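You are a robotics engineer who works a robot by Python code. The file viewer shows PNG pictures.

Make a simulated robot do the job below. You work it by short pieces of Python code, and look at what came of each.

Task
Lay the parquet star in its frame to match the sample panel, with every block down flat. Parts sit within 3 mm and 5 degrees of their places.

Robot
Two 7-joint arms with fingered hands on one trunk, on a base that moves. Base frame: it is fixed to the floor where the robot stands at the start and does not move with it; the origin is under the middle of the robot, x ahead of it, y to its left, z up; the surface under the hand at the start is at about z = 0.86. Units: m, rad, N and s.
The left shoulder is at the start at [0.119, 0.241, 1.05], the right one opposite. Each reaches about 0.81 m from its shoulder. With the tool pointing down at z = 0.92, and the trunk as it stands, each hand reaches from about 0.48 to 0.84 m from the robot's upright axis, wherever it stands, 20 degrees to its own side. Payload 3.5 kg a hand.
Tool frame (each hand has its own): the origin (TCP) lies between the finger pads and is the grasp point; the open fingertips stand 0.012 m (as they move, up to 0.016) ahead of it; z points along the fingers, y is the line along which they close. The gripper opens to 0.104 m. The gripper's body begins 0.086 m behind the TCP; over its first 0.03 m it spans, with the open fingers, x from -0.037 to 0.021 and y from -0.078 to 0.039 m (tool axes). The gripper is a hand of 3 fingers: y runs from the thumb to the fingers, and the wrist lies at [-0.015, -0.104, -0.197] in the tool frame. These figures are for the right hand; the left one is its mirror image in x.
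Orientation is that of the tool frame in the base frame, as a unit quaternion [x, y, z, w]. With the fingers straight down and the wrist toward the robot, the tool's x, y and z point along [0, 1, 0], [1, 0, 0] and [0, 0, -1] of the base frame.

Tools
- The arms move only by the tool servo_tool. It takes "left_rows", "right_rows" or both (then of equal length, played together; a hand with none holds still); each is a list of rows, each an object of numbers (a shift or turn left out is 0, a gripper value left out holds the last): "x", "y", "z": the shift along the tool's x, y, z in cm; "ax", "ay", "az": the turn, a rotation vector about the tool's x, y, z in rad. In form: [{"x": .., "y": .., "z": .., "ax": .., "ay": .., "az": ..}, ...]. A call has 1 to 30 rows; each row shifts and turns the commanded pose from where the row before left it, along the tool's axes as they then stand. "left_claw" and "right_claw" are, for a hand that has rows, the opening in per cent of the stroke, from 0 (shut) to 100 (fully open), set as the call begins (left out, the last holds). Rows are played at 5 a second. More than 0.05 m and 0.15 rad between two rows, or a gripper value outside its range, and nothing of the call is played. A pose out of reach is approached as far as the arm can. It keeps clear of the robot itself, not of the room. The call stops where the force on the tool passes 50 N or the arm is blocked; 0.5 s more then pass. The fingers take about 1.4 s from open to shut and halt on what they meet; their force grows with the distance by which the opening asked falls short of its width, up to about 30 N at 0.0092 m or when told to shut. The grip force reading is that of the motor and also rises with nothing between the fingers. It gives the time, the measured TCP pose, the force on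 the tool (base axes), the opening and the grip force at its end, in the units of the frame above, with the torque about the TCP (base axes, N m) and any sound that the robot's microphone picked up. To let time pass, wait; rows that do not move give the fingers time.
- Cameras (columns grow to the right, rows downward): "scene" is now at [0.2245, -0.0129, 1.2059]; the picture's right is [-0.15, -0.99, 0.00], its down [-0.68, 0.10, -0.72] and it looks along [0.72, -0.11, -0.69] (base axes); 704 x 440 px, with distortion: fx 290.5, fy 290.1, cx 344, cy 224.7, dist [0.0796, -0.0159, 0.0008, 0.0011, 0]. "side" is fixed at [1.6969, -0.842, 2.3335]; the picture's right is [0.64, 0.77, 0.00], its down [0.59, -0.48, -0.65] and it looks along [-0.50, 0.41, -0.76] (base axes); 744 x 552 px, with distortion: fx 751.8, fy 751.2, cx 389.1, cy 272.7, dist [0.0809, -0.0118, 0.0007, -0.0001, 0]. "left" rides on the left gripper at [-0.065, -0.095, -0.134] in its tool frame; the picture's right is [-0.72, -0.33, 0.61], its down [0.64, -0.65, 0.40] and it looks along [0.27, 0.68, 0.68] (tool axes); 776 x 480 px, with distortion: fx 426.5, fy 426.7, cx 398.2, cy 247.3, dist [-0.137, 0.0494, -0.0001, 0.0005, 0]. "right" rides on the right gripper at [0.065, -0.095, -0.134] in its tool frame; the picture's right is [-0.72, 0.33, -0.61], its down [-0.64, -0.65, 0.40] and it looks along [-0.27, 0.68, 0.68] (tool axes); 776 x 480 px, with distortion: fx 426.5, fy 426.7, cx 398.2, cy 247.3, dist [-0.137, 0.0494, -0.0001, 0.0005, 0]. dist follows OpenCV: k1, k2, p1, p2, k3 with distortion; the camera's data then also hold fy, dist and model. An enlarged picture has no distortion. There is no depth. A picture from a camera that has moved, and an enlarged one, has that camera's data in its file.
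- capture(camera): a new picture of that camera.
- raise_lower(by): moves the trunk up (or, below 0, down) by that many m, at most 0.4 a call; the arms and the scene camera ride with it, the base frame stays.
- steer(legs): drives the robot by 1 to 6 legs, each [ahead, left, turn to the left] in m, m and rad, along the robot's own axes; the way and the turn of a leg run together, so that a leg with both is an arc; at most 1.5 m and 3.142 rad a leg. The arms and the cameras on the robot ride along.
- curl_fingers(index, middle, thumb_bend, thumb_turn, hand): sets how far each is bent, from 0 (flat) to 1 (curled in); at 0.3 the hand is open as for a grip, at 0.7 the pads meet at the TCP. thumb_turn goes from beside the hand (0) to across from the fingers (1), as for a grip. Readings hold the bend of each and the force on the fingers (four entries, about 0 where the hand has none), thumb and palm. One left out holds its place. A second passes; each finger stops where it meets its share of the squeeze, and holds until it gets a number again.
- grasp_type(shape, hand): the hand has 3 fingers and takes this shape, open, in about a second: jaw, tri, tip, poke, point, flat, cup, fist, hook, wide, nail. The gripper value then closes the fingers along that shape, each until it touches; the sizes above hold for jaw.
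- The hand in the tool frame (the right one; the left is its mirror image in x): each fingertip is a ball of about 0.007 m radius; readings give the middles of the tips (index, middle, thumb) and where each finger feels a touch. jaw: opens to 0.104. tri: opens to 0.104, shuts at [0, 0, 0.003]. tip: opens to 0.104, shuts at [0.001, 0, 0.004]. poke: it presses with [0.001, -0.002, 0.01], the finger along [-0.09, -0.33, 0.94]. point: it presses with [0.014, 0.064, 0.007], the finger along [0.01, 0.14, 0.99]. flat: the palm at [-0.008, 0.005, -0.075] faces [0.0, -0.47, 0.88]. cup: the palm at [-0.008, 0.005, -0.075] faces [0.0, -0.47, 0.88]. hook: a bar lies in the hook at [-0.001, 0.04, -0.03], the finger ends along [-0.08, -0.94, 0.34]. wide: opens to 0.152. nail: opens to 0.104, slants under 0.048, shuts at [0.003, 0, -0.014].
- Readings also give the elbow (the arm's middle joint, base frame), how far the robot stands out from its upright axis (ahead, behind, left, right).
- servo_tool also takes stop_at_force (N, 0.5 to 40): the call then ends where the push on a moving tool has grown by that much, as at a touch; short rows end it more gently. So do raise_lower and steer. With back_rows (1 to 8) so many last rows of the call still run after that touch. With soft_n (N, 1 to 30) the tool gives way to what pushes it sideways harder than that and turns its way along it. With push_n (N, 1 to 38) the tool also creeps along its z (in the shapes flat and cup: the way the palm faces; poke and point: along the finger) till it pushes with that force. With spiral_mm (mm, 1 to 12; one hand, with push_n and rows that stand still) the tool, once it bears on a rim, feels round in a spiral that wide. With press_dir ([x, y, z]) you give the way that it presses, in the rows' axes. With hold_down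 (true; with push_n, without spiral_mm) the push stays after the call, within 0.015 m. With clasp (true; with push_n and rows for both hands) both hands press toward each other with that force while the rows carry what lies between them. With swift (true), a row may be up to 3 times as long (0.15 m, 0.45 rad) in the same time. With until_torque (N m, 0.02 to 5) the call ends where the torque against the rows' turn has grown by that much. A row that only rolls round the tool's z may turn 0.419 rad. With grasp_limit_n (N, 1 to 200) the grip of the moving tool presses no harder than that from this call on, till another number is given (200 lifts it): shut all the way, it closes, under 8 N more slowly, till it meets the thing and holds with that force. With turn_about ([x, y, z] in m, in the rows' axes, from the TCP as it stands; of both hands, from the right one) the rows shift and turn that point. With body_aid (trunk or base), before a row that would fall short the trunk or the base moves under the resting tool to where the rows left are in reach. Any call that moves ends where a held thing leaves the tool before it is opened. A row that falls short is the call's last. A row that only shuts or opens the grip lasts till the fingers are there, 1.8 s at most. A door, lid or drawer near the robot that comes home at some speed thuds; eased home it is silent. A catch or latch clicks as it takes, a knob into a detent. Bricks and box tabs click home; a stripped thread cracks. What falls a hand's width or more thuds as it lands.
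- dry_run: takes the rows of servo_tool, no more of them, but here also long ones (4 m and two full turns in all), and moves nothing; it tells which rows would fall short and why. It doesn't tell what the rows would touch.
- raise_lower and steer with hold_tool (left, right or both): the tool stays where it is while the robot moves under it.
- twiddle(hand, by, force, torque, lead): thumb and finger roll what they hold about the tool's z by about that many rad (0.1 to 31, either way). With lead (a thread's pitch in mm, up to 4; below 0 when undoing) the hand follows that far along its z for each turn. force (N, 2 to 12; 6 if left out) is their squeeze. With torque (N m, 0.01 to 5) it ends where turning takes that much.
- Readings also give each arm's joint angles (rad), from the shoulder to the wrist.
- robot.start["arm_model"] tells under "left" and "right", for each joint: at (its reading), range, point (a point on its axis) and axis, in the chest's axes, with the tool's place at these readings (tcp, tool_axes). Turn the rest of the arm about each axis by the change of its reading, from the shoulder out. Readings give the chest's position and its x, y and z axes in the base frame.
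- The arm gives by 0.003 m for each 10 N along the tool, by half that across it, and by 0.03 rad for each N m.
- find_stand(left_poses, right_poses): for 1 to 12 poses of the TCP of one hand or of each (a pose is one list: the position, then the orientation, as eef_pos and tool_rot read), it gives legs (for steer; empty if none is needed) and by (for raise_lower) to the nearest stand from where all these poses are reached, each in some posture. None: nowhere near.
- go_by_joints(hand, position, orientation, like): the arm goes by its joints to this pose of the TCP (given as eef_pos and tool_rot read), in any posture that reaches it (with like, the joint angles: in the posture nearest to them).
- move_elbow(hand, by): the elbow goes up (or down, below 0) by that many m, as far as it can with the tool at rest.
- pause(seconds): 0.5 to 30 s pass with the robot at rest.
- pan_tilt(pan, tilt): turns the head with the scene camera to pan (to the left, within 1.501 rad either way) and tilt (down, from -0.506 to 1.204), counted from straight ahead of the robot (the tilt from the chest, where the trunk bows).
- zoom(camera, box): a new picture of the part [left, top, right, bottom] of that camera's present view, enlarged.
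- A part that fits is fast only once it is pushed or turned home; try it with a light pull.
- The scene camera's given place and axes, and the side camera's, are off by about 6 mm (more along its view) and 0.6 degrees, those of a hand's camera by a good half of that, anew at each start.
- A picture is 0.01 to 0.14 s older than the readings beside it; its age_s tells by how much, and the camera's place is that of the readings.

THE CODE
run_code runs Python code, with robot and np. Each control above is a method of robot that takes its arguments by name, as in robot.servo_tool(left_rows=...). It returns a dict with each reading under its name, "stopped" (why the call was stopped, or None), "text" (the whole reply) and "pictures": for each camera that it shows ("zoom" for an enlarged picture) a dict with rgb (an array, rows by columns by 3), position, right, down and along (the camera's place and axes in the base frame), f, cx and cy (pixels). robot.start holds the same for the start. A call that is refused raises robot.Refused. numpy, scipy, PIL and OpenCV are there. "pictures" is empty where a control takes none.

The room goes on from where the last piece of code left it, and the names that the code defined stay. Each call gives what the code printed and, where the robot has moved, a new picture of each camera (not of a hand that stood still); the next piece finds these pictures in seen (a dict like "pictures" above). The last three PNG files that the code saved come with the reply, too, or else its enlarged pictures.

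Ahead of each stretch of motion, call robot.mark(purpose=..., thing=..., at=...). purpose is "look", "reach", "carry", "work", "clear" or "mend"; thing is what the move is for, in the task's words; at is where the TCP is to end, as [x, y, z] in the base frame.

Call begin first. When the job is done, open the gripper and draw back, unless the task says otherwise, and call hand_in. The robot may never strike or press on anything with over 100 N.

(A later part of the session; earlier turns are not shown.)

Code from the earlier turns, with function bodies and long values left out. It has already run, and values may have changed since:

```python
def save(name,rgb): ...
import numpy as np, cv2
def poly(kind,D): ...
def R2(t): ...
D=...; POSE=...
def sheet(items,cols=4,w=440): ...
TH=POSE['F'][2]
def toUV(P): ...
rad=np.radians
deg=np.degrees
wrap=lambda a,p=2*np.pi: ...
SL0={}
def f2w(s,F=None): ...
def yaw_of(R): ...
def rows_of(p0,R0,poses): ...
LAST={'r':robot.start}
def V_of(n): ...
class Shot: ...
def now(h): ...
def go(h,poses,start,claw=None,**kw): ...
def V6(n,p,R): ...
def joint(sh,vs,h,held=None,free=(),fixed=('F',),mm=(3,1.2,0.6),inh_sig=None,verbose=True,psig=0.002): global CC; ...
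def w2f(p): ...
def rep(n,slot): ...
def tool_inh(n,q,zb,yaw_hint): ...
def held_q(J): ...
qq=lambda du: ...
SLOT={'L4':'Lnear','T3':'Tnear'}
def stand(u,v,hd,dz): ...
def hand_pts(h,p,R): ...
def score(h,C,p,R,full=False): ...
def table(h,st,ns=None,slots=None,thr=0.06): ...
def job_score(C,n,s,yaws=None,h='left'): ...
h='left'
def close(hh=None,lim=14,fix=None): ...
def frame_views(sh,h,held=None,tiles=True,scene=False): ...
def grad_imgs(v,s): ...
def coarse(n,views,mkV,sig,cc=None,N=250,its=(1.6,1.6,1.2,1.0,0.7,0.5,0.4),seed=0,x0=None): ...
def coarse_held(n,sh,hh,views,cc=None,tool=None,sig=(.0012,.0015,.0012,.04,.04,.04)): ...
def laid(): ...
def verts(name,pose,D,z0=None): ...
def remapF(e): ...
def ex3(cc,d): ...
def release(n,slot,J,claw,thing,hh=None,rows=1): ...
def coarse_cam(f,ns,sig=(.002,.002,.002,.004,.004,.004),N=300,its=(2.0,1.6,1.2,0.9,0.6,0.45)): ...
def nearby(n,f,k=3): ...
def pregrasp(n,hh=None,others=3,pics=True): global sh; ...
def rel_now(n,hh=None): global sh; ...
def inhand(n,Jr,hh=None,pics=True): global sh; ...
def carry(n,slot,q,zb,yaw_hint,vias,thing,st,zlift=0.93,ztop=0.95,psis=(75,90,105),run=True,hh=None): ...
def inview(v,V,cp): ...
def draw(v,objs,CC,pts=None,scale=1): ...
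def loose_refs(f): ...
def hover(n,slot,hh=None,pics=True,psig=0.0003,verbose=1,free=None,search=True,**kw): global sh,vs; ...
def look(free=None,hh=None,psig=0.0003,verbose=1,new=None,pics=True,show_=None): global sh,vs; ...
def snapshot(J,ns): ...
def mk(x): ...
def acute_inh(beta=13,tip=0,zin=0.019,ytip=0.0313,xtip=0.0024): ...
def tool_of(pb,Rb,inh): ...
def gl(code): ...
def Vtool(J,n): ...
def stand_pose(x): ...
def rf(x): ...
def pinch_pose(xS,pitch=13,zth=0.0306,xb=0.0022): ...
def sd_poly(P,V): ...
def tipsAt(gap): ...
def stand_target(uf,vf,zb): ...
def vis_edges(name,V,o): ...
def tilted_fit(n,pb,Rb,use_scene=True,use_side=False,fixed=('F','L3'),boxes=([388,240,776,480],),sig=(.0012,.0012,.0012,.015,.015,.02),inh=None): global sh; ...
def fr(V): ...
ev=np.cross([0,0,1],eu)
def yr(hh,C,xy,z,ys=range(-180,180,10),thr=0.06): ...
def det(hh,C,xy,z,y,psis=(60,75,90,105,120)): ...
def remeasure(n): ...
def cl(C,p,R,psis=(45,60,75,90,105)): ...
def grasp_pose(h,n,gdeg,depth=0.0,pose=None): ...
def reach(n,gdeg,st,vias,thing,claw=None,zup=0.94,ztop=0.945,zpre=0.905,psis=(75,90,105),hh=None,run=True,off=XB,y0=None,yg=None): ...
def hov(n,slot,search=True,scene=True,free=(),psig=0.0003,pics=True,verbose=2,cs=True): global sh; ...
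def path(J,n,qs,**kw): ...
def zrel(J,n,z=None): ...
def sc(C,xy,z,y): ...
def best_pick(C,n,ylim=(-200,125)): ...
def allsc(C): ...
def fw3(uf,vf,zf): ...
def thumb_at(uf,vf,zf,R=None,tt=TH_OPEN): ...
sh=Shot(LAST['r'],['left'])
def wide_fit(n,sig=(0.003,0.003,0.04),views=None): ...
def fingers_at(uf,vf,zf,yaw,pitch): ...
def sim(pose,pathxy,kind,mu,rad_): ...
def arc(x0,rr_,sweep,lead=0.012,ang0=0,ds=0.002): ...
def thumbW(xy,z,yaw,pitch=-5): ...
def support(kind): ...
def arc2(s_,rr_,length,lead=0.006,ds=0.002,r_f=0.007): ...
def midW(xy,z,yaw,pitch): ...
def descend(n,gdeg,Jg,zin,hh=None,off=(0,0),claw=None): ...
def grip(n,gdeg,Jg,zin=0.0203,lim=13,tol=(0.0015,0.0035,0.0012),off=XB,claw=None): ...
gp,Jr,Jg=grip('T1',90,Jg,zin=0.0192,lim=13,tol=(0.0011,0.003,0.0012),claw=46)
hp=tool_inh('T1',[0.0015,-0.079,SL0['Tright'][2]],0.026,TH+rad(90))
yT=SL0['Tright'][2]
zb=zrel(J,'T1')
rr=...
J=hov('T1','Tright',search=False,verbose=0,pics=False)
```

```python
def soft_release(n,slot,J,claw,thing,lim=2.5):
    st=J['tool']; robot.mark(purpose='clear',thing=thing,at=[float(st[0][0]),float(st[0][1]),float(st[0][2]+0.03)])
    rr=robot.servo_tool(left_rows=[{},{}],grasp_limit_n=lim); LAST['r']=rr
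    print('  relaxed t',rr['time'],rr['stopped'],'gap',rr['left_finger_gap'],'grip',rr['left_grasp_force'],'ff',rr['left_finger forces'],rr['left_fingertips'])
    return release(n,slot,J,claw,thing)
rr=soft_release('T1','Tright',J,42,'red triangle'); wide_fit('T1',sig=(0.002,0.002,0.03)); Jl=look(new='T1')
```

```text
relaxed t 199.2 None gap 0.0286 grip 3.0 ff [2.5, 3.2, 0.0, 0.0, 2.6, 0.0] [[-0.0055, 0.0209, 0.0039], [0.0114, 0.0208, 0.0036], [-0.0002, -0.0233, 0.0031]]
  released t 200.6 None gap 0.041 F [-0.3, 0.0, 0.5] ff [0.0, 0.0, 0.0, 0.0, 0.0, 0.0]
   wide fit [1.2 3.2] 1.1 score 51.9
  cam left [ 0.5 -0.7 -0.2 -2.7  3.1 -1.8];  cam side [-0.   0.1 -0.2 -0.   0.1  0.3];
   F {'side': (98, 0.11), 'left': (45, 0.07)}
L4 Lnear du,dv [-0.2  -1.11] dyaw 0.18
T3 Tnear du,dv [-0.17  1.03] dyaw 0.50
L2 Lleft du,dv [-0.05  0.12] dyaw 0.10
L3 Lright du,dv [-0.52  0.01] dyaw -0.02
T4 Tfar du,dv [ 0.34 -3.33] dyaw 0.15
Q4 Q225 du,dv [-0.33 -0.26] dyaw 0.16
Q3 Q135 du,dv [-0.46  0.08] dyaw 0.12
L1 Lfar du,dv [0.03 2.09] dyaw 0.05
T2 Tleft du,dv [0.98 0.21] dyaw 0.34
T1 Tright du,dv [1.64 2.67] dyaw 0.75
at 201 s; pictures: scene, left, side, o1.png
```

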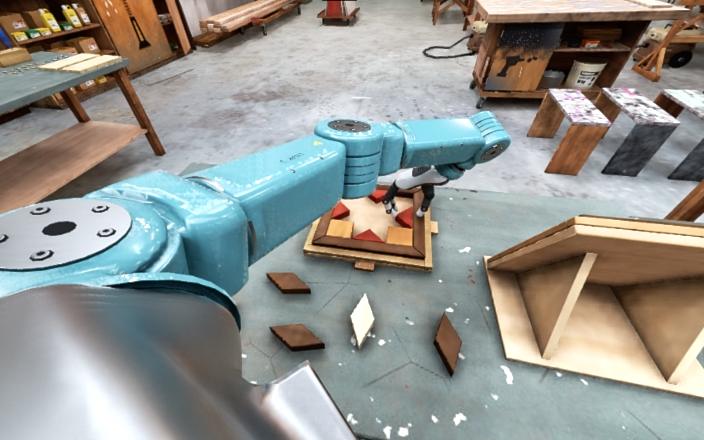

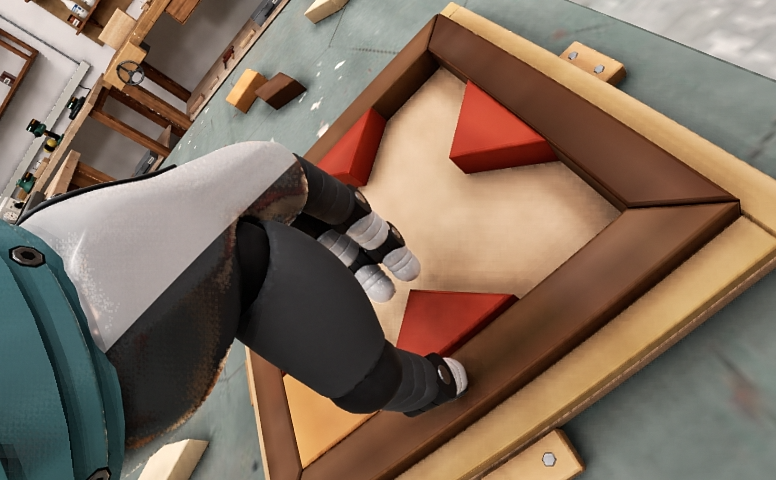

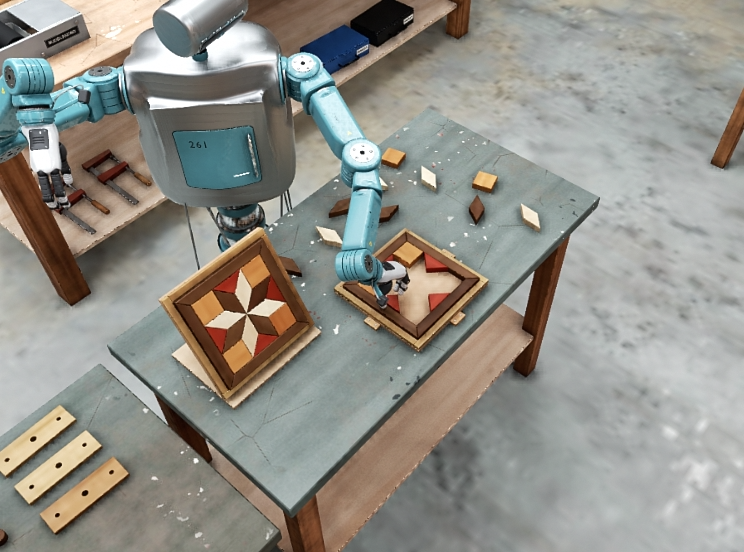

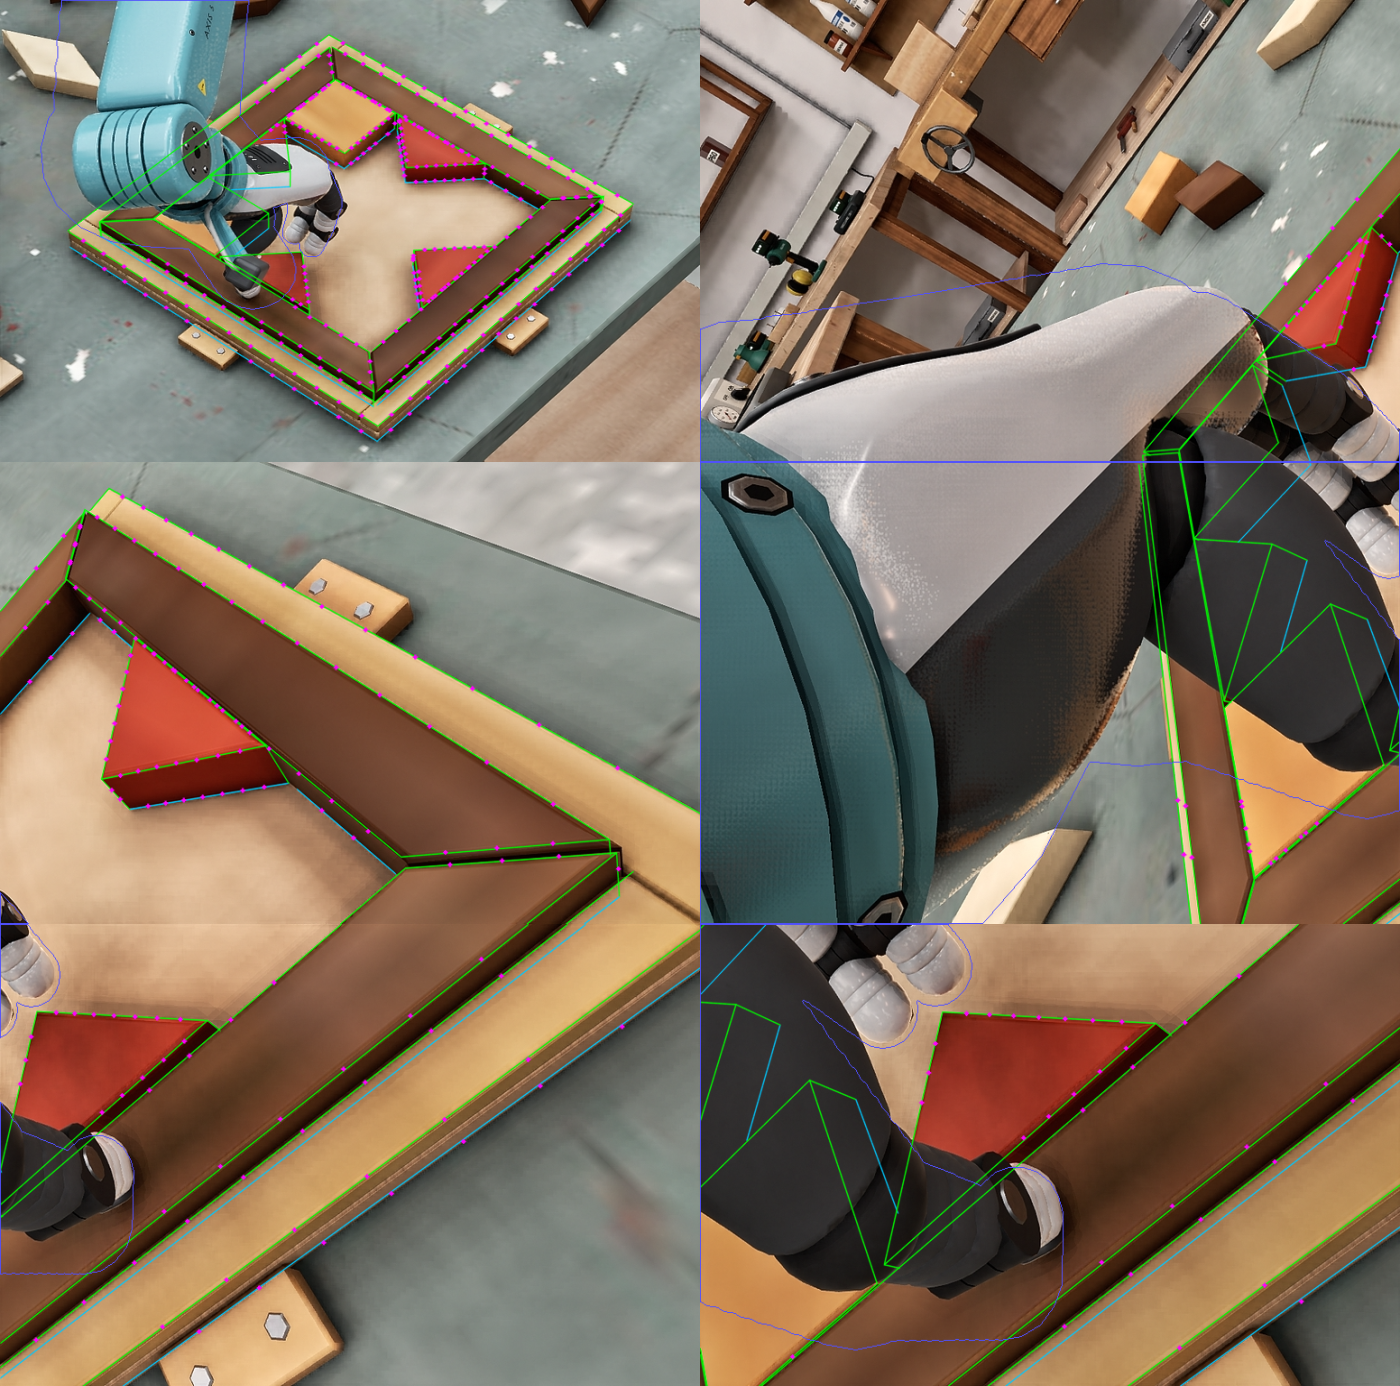

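```python
tips=np.array(LAST['r']['left_fingertips']); print(tips); FM=tips[:2].mean(0)
st=Jl['tool']; print('fingers now',fr((st[0]+st[1]@FM)[None]),'thumb',fr((st[0]+st[1]@tips[2])[None]))
ap=fr(V_of('T1'))[1]; print('apex',ap)
poses=[fingers_at(0.0018,-0.0485,0.026,89,4),fingers_at(0.0018,-0.0485,0.019,89.5,11.5),fingers_at(0.0016,-0.0505,0.0142,90,17)]
poses+=[fingers_at(u_,v_,0.0138,90,17) for u_,v_ in ((0.001,-0.054),(0.0006,-0.0564),(0.0006,-0.0577))]
for p_,R_ in poses: print(fr((p_+R_@tips[2])[None]),end=' ')
d=robot.dry_run(left_rows=rows_of(*st,poses))['text']; print(d[:100])
robot.mark(purpose='work',thing='red triangle',at=[float(x) for x in poses[-1][0]])
rr=go('left',poses,st,stop_at_force=2.5)
POSE['T1']=f2w(SL0['Tright']+np.array([0,0.0,0])); wide_fit('T1',sig=(0.0015,0.0015,0.02)); Jl=look(new='T1'); print('fingers now',fr((Jl['tool'][0]+Jl['tool'][1]@FM)[None]))
```

```text
[[-0.0056  0.0278  0.0037]
 [ 0.011   0.0293  0.0041]
 [-0.0001 -0.0304  0.0024]]
fingers now [[  1.0273 -51.868   29.6462]] thumb [[   2.4475 -110.8554   31.5583]]
apex [  1.3036 -53.9202  18.1996]
[[   3.5751 -107.2417   31.6085]] [[   4.0984 -105.9898   32.2226]] [[   4.4    -106.4356   32.8698]] [[   3.8    -109.9356   32.4698]] [[   3.4    -112.3356   32.4698]] [[   3.4    -113.6356   32.4698]] every row is in reach
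left fingertips at the last pose, as now bent (base frame): [[0.824, -0.097, 0
t 202.1 stop None | uvz [ 0.7899 -0.2582  0.8971] yaw 90.28 tilt [16.9  -0.01] F [0.2, 0.9, 0.1] gap 0.0412 grip 0.0 elb [ 0.618 -0.071  1.139] psi 98 chest z 1.2037
   err uvz mm [-1.84  0.34 -1.12] deg [0.1  0.   0.23] tips [[-0.0061, 0.0289, 0.0044], [0.011, 0.0293, 0.0041], [-0.0001, -0.0304, 0.0024]] ff [0.2, 0.0, 0.0, 0.0, 0.0, 0.0]
   wide fit [-0.4 -0.9] 1.2 score 42.6
  cam left [ 0.  -2.  -1.4 -1.3  0.9 -0.5];  cam side [-0.   0.1 -0.2 -0.   0.1  0.1];
   F {'side': (100, 0.11), 'left': (25, 0.14)}
L4 Lnear du,dv [-0.41 -1.41] dyaw 0.30
T3 Tnear du,dv [-0.17  1.03] dyaw 0.50
L2 Lleft du,dv [-0.11  0.23] dyaw 0.09
L3 Lright du,dv [-0.43  0.22] dyaw -0.10
T4 Tfar du,dv [ 0.36 -3.27] dyaw 0.17
Q4 Q225 du,dv [-0.27 -0.1 ] dyaw 0.22
Q3 Q135 du,dv [-0.49  0.03] dyaw 0.08
L1 Lfar du,dv [-0.03  2.13] dyaw 0.12
T2 Tleft du,dv [0.81 0.46] dyaw 0.29
T1 Tright du,dv [-1.76  0.63] dyaw 0.42
fingers now [[  0.3068 -56.8328  14.1781]]
at 202 s; pictures: scene, left, side, o1.png
```

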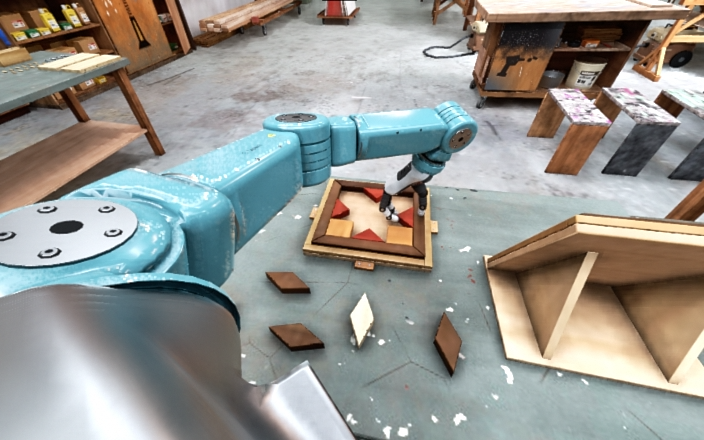

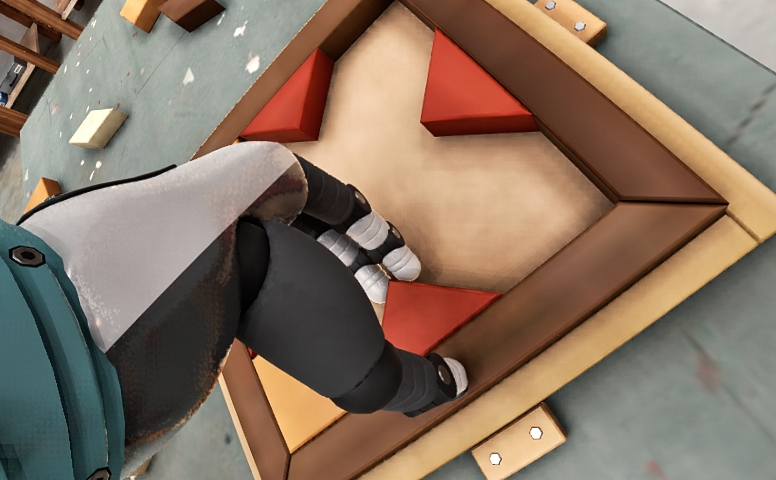

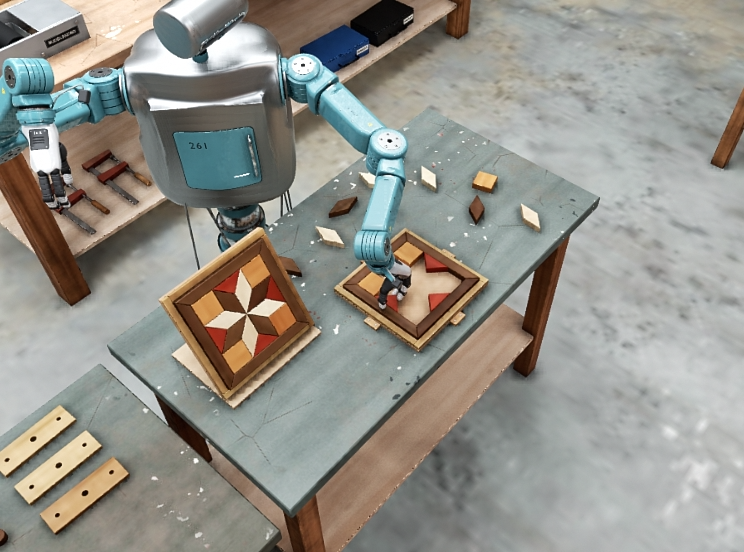

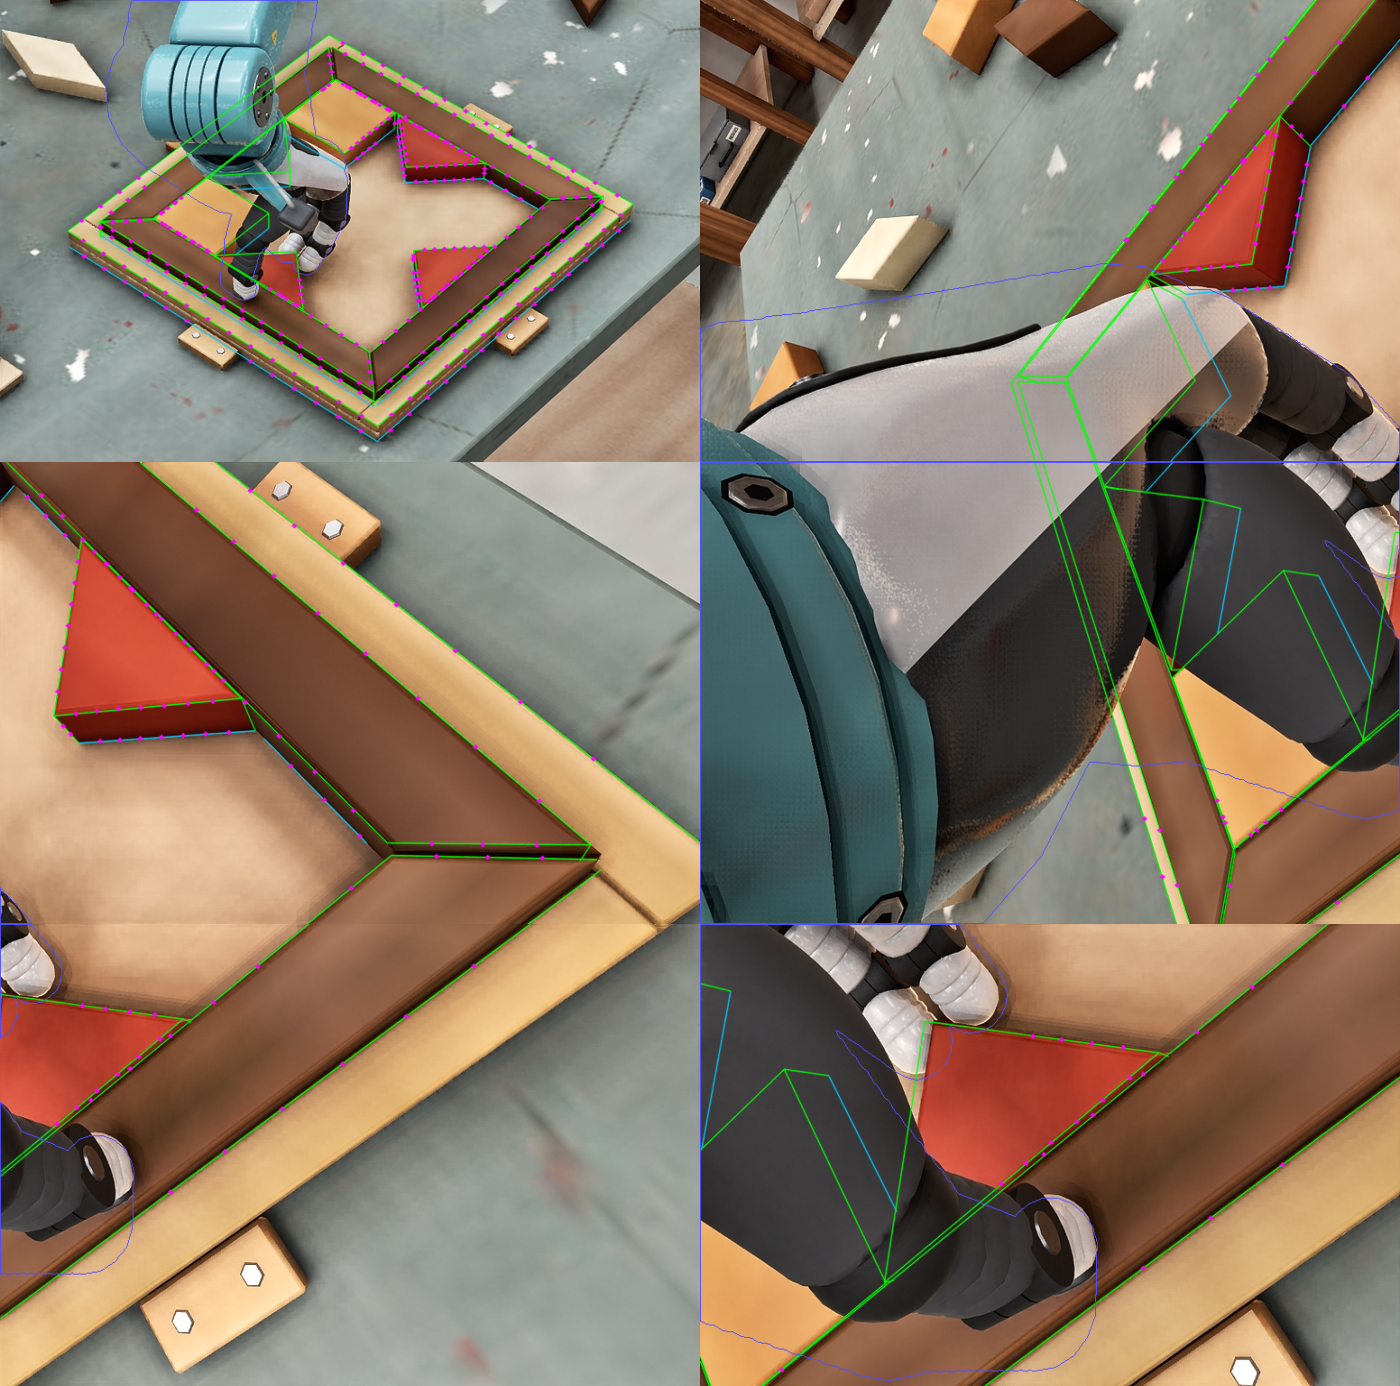

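```python
st=Jl['tool']; back=0.003*ev
up=[(st[0]+back+[0,0,z_],st[1]) for z_ in (0.004,0.018,0.034)]
robot.mark(purpose='clear',thing='red triangle',at=[float(x) for x in up[-1][0]])
rr=go('left',up,st); st=now('left'); v_,r_,p0=remeasure('Q2')
rr=reach('Q2',270,st,[],'orange square',claw=67,zup=0.95,psis=(60,75,90,105))
if rr: Jg=pregrasp('Q2')
```

```text
t 203.1 stop None | uvz [ 0.7883 -0.2558  0.9333] yaw 90.29 tilt [16.86  0.09] F [-0.3, 0.0, -0.1] gap 0.0412 grip 0.1 elb [ 0.62  -0.065  1.159] psi 97 chest z 1.2037
   err uvz mm [-3.26 -1.15  0.76] deg [ 0.1   0.13 -0.07] tips [[-0.0061, 0.0289, 0.0044], [0.011, 0.0293, 0.0041], [-0.0001, -0.0304, 0.0024]] ff [0.1, 0.1, 0.0, 0.0, 0.0, 0.0]
Q2 moved mm [-0.03  0.1 ] deg -0.01  pts [36] med mm [0.11]
17 rows; hand-sample 0.178; reach 0.350..0.521 margin [-1.68 -1.88 -0.14 -0.01] arm clear [0.175 0.175 0.175 0.14 ]
   grip yaw 16.6
t 207.0 stop None | uvz [0.7004 0.2538 0.9022] yaw 16.71 tilt [0.36 0.01] F [-0.5, -0.5, 0.0] gap 0.0707 grip 0.0 elb [0.365 0.253 1.254] psi 58 chest z 1.2041
   err uvz mm [ 0.33  1.72 -2.78] deg [-0.15  0.33  0.15] tips [[-0.0062, 0.0418, 0.0039], [0.0116, 0.0414, 0.0042], [-0.0002, -0.0418, 0.0034]] ff [0.1, 0.0, 0.0, 0.1, 0.1, 0.1]
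  cam left [ 0.1 -1.2 -0.9  0.4  3.1 -1.2];
   B1 {'left': (51, 0.09)}
   W1 {'left': (92, 0.17)}
   Q2 {'left': (35, 0.09)}
   Q2 coarse [ 0.2 -1.7 -1.  -1.3  3.4  0.5] moved [-0.43  0.27] 0.01 tool [0.7008 0.2523 0.9029] cam [0.7004 0.2538 0.9022] eef [0.7025 0.254  0.9025]
at 207 s; pictures: scene, left, side, o1.png
```

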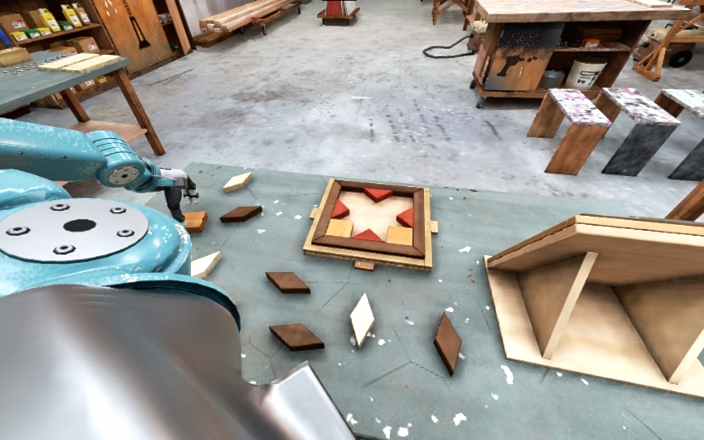

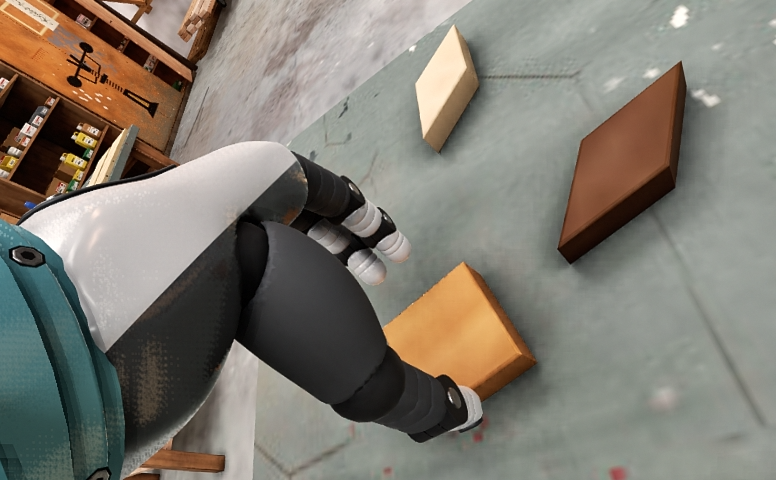

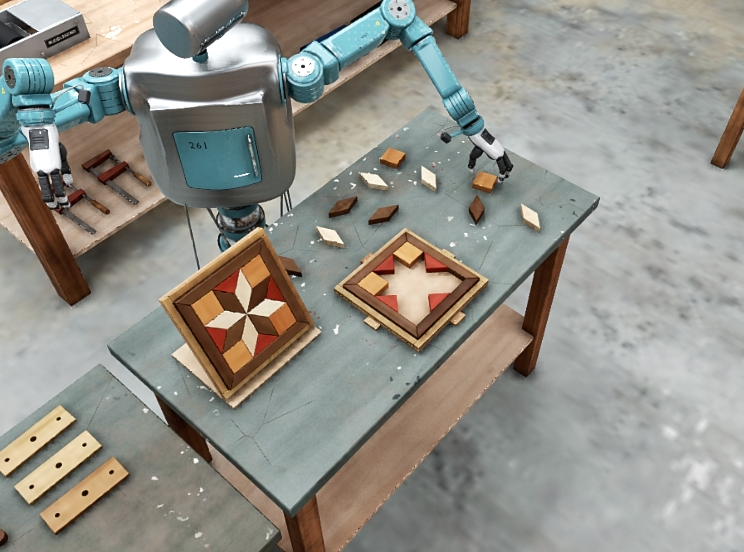

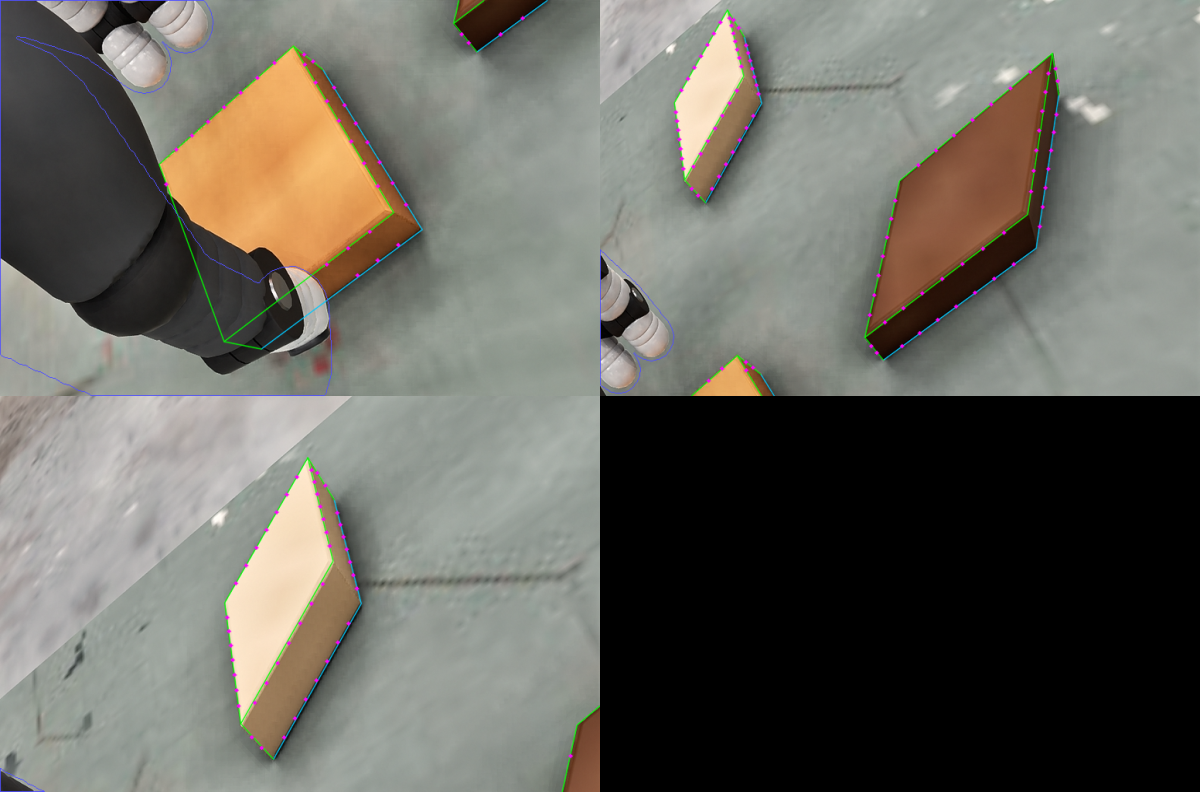

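```python
def survey(pics=True,psig=0.001,mm=(1.5,0.9,0.6),hand=False,free=None,quiet=False):
    global sh
    sh=Shot(LAST['r'],[h]); vs=[]
    for a in (-1,1):
        for b in (-1,1):
            Q=np.array([fw3(a*x,b*y,z) for x in (-0.012,0.14) for y in (-0.012,0.14) for z in (-0.012,0.02)])
            vs+=[sh.on('scene',Q,margin=1.0),sh.on('side',Q,margin=1.0)]
    if hand: vs+=frame_views(sh,h)[1:]
    ld=list(SLOT); free=ld if free is None else free
    Js=joint(sh,vs,h,free=free,fixed=['F']+[m for m in ld if m not in free],mm=mm,verbose=1,psig=psig)
    if not quiet:
        for n in ld: rep(n,SLOT[n])
    if pics: save('o1.png',sheet(Js['ims'][0:8:2],2,700)); save('o2.png',sheet(Js['ims'][1:8:2],2,700))
    return Js
POSE['L1']=f2w(SL0['Lfar']+np.array([0,0.0008,0])); POSE['L4']=f2w(SL0['Lnear']+np.array([-0.0003,0,0])); POSE['T1']=f2w(SL0['Tright']+np.array([-0.0008,0,0]))
Js=survey()
```

```text
cam scene [-0.2  0.1 -0.1 -0.1 -1.1 -0.3];  cam side [-0.2  0.1 -1.7  0.1  0.1  0.2];
   F {'scene': (124, 0.12), 'side': (222, 0.09)}
L4 Lnear du,dv [-0.38 -0.61] dyaw 0.06
T3 Tnear du,dv [-0.49  1.15] dyaw 0.68
L2 Lleft du,dv [-0.63  0.31] dyaw 0.07
L3 Lright du,dv [-0.13 -0.31] dyaw 0.11
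T4 Tfar du,dv [ 0.5  -3.27] dyaw 0.18
Q4 Q225 du,dv [-0.44 -0.  ] dyaw 0.29
Q3 Q135 du,dv [-0.6   0.18] dyaw 0.01
L1 Lfar du,dv [0.12 2.25] dyaw 0.07
T2 Tleft du,dv [0.65 0.43] dyaw 0.25
T1 Tright du,dv [-0.05 -0.42] dyaw 0.31
at 207 s; pictures: o1.png, o2.png
```

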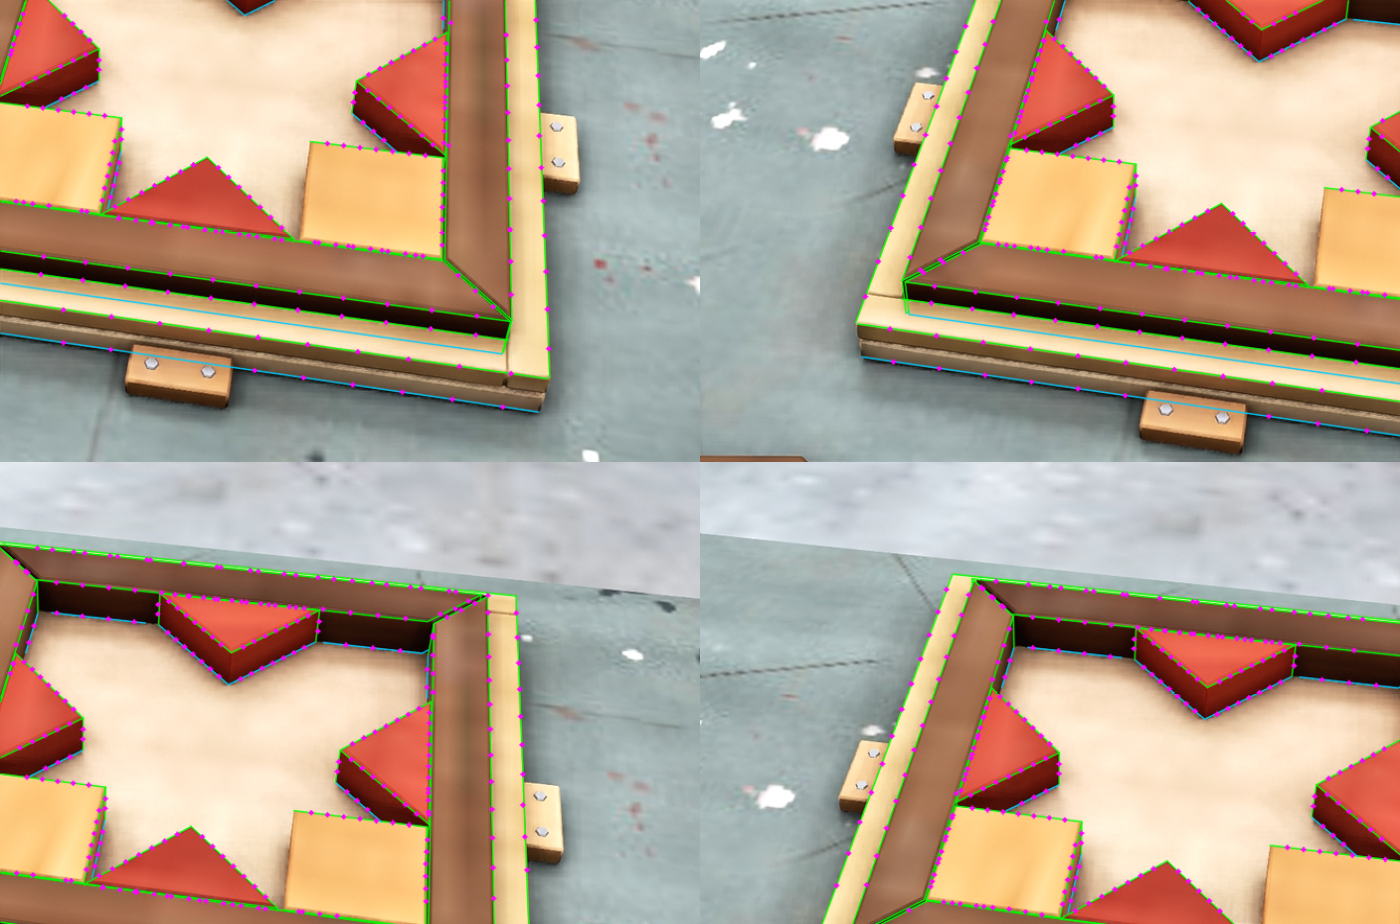

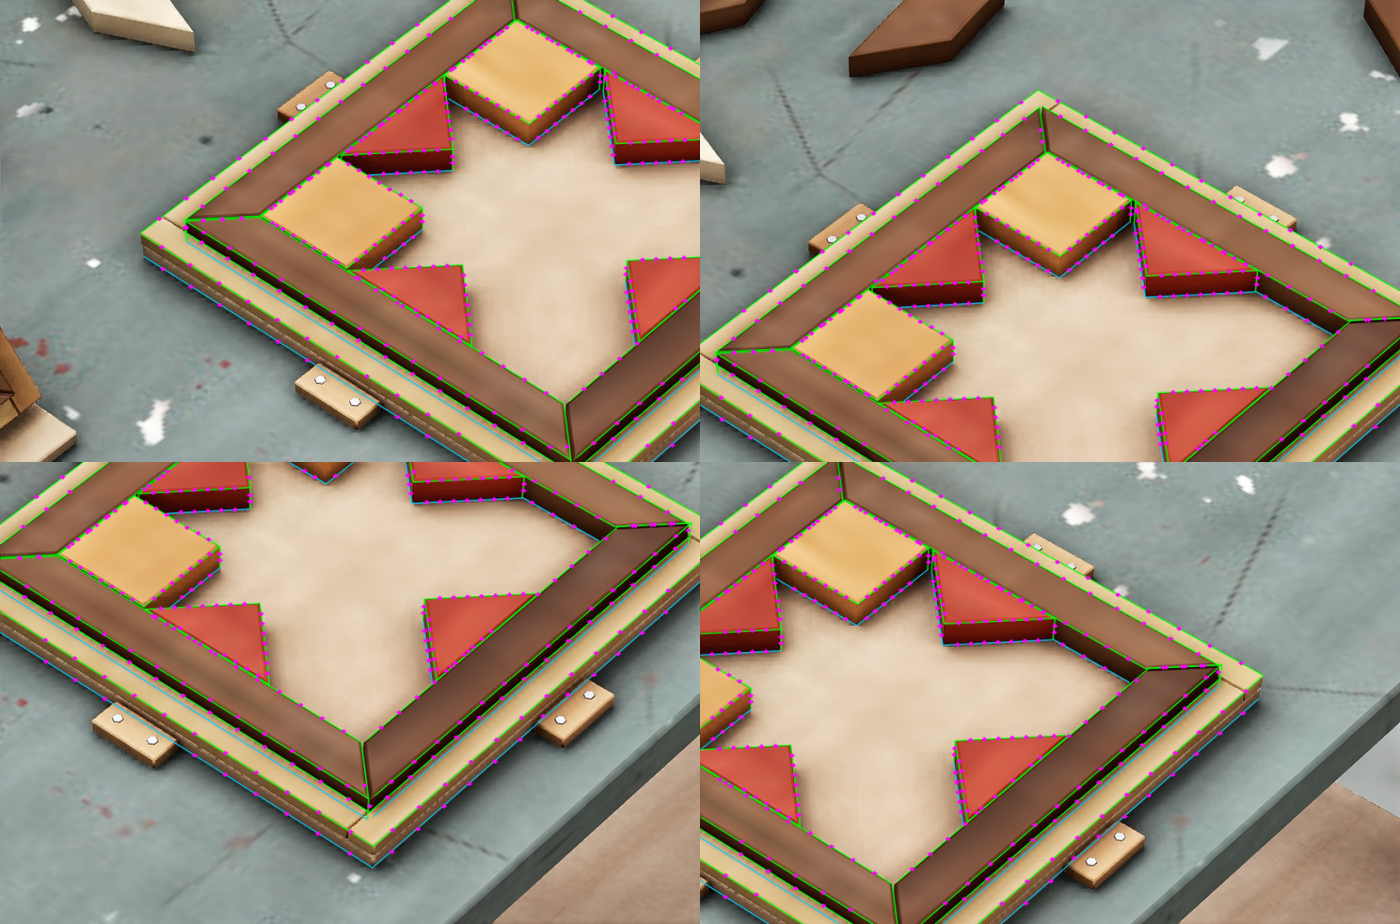

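```python
POSE['L1']=f2w(SL0['Lfar']+np.array([0.0001,0.001,0]))
gp,Jr,Jg=grip('Q2',270,Jg,zin=0.0202,lim=13,tol=(0.002,0.0035,0.0013))
def polyF(n,q=None):
    q=w2f(POSE[n]) if q is None else np.array(q,float); return (poly(n[0] if n[0] in 'QTL' else 'D',D) if False else (V6(n,np.zeros(3),np.eye(3))[:len(V_of(n))//2,:2]))@R2(q[2]).T+q[:2]
def sep(A,B):
    best=-9
    for P,Q in ((A,B),(B,A)):
        c=P.mean(0)
        for i in range(len(P)):
            e=P[(i+1)%len(P)]-P[i]; nr=np.array([e[1],-e[0]])/np.linalg.norm(e); nr*=np.sign(nr@(P[i]-c)); best=max(best,((Q-P[i])@nr).min())
    return best
def gaps(n,q,lim=0.008): 
    A=polyF(n,q); return {m:round(float(sep(A,polyF(m))*1000),1) for m in SLOT if m!=n and sep(A,polyF(m))<lim}
for q in [(0.052,-0.054,17),(0.052,-0.054,10),(0.053,-0.0495,15),(0.055,-0.0525,8),(0.058,-0.056,0),(0.0625,-0.0625,0),(0.0687,-0.0687,0)]: print(q,gaps('Q2',[q[0],q[1],rad(q[2])],0.02))
```

```text
t 208.3 stop None | uvz [0.7004 0.2531 0.8813] yaw 16.80 tilt [-0.34  0.01] F [0.3, 0.5, -0.4] gap 0.0707 grip 0.1 elb [0.367 0.253 1.238] psi 58 chest z 1.2041
   err uvz mm [0.76 0.73 0.75] deg [ 0.16 -0.3   0.23] tips [[-0.0062, 0.0418, 0.0039], [0.0116, 0.0414, 0.0042], [-0.0002, -0.0418, 0.0034]] ff [0.0, 0.0, 0.0, 0.1, 0.0, 0.0]
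   at grip: off in tool xyz mm [-0.88 -0.27 -1.06] yaw 0.16
  closed t 209.9 gap 0.0492 grip 13.5 ff [8.0, 4.9, 0.1, 0.0, 13.0, 0.0] F [0.0, 0.5, 0.3] 
   tips [[-0.0062, 0.0297, 0.0043], [0.0118, 0.03, 0.004], [-0.0002, -0.0349, 0.0028]] touch [[-0.006, 0.0247, 0.0037], [0.011, 0.0252, 0.0036], [0.0004, -0.0301, 0.0034]]
   coarse [-0.1  0.9  0. ] [-0.3 -0.5 -0.3] score 14.0
   in hand [ 2.8 -0.4 21.4] before 21.3 block z 0.6 tilt [-0.09 -0.91]
(0.052, -0.054, 17) {'L3': 7.7, 'T4': 2.1, 'L1': 9.5, 'T1': 1.4}
(0.052, -0.054, 10) {'L3': 10.2, 'T4': 1.0, 'L1': 12.0, 'T1': 0.3}
(0.053, -0.0495, 15) {'L3': 12.8, 'T4': -2.2, 'L1': 9.2, 'T1': 4.9}
(0.055, -0.0525, 8) {'L3': 12.5, 'T4': -2.4, 'L1': 9.8, 'T1': 3.3}
(0.058, -0.056, 0) {'L3': 12.4, 'T4': -2.4, 'L1': 10.4, 'T1': 2.6}
(0.0625, -0.0625, 0) {'L3': 5.9, 'T4': -0.9, 'L1': 5.9, 'T1': 1.1}
(0.0687, -0.0687, 0) {'L3': -0.3, 'T4': -0.9, 'L1': -0.3, 'T1': 2.3}
at 210 s; pictures: scene, left, side, o2.png
```

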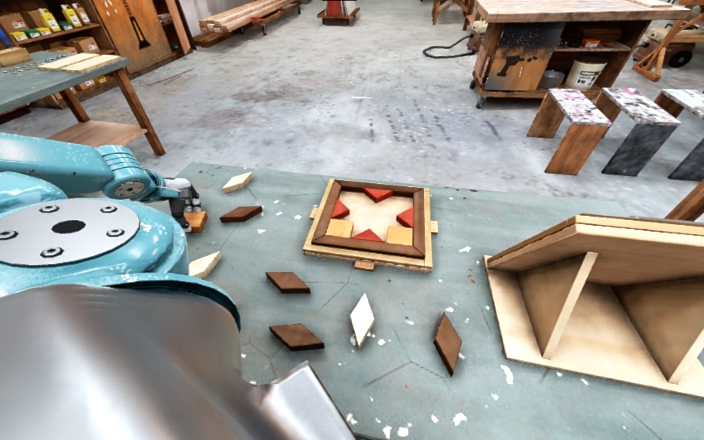

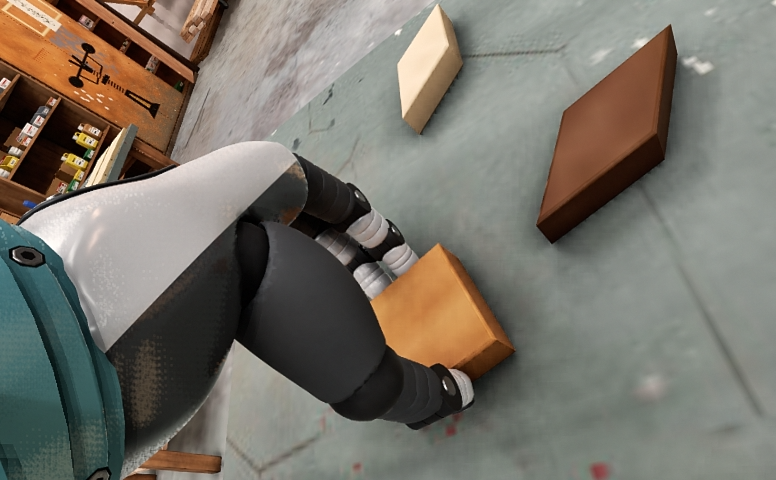

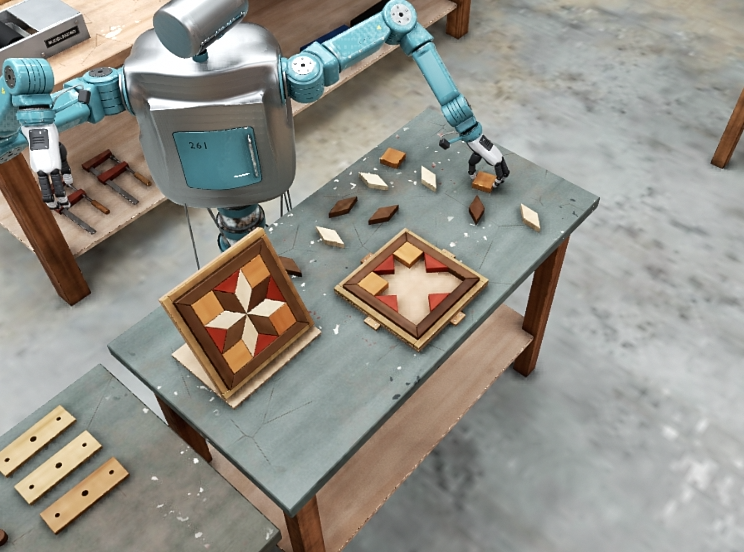

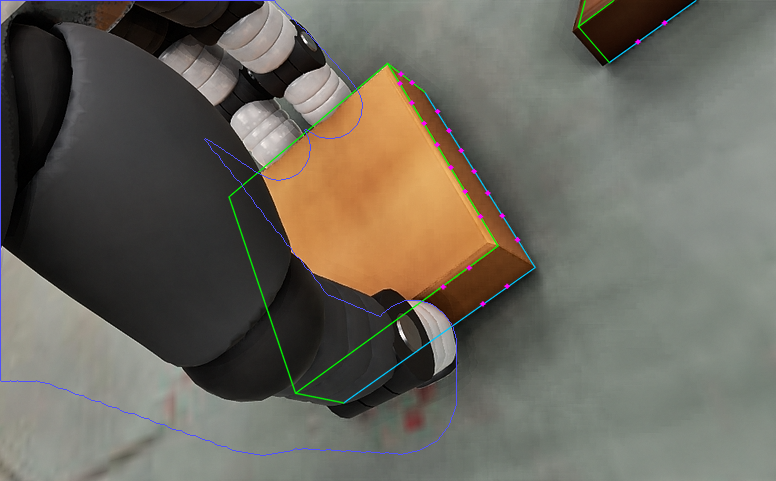

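```python
print(gaps('Q2',[0.0523,-0.0538,rad(20)],0.02))
rr=carry('Q2','Q315',[0.0523,-0.0538,rad(20)],0.025,20,[],'orange square',Jg['tool'],zlift=0.945,ztop=0.945,psis=(60,75,90))
if rr: J=hov('Q2','Q315',verbose=1); print(gaps('Q2',held_q(J)))
```

```text
{'L3': 7.0, 'T4': 2.4, 'L1': 8.3, 'T1': 2.4}
18 rows; hand-sample 0.163; reach 0.348..0.474 margin [-1.77 -1.1  -0.13] arm clear [0.168 0.168 0.168]
t 213.8 stop None | uvz [ 0.8401 -0.2303  0.9157] yaw 20.19 tilt [-0.1  -0.47] F [-0.5, -0.3, -0.6] gap 0.048 grip 13.2 elb [ 0.614 -0.     1.154] psi 90 chest z 1.2045
   err uvz mm [-2.05  0.21 -2.96] deg [ 0.67 -0.53 -0.17] tips [[-0.0062, 0.0293, 0.0035], [0.0118, 0.03, 0.004], [0.0006, -0.0358, 0.0023]] ff [7.8, 4.8, 0.0, 0.1, 12.7, 0.1]
   coarse [ 0.3 -0.5  0.1] [-0.4 -0.9  0.2] score 12.1
  cam left [-0.8 -2.7 -0.1 -6.9  4.5 -0.5];  cam scene [ 0.2 -0.3 -0.3 -0.6 -1.4  0.1];  cam side [-0.1  0.2 -1.   0.1  0.1  0.1];
   F {'side': (173, 0.11), 'left': (17, 0.14), 'scene': (13, 0.16)}
   Q2 {'side': (50, 0.21), 'left': (40, 0.12), 'scene': (23, 0.16)}
   in-hand change [-0.15 -0.7  -0.56] [ 0.47 -0.35  0.19]
   held vs slot: du,dv mm [-17.26  12.91] dyaw 19.60 bottom over floor mm [22.7 23.6 23.9 23. ] tilt [-0.58  0.83] inh [ 2.6 -1.5 21. ]
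   tool uvz [ 0.8411 -0.231   0.9166] yaw 20.34
   xc [ 0.5 -1.2  0.  -2.1 -1.4 -1.7] reading [ 0.8401 -0.2303  0.9157]
{'L3': 6.2, 'T4': 4.3, 'T1': 0.3}
at 214 s; pictures: scene, left, side, o1.png
```

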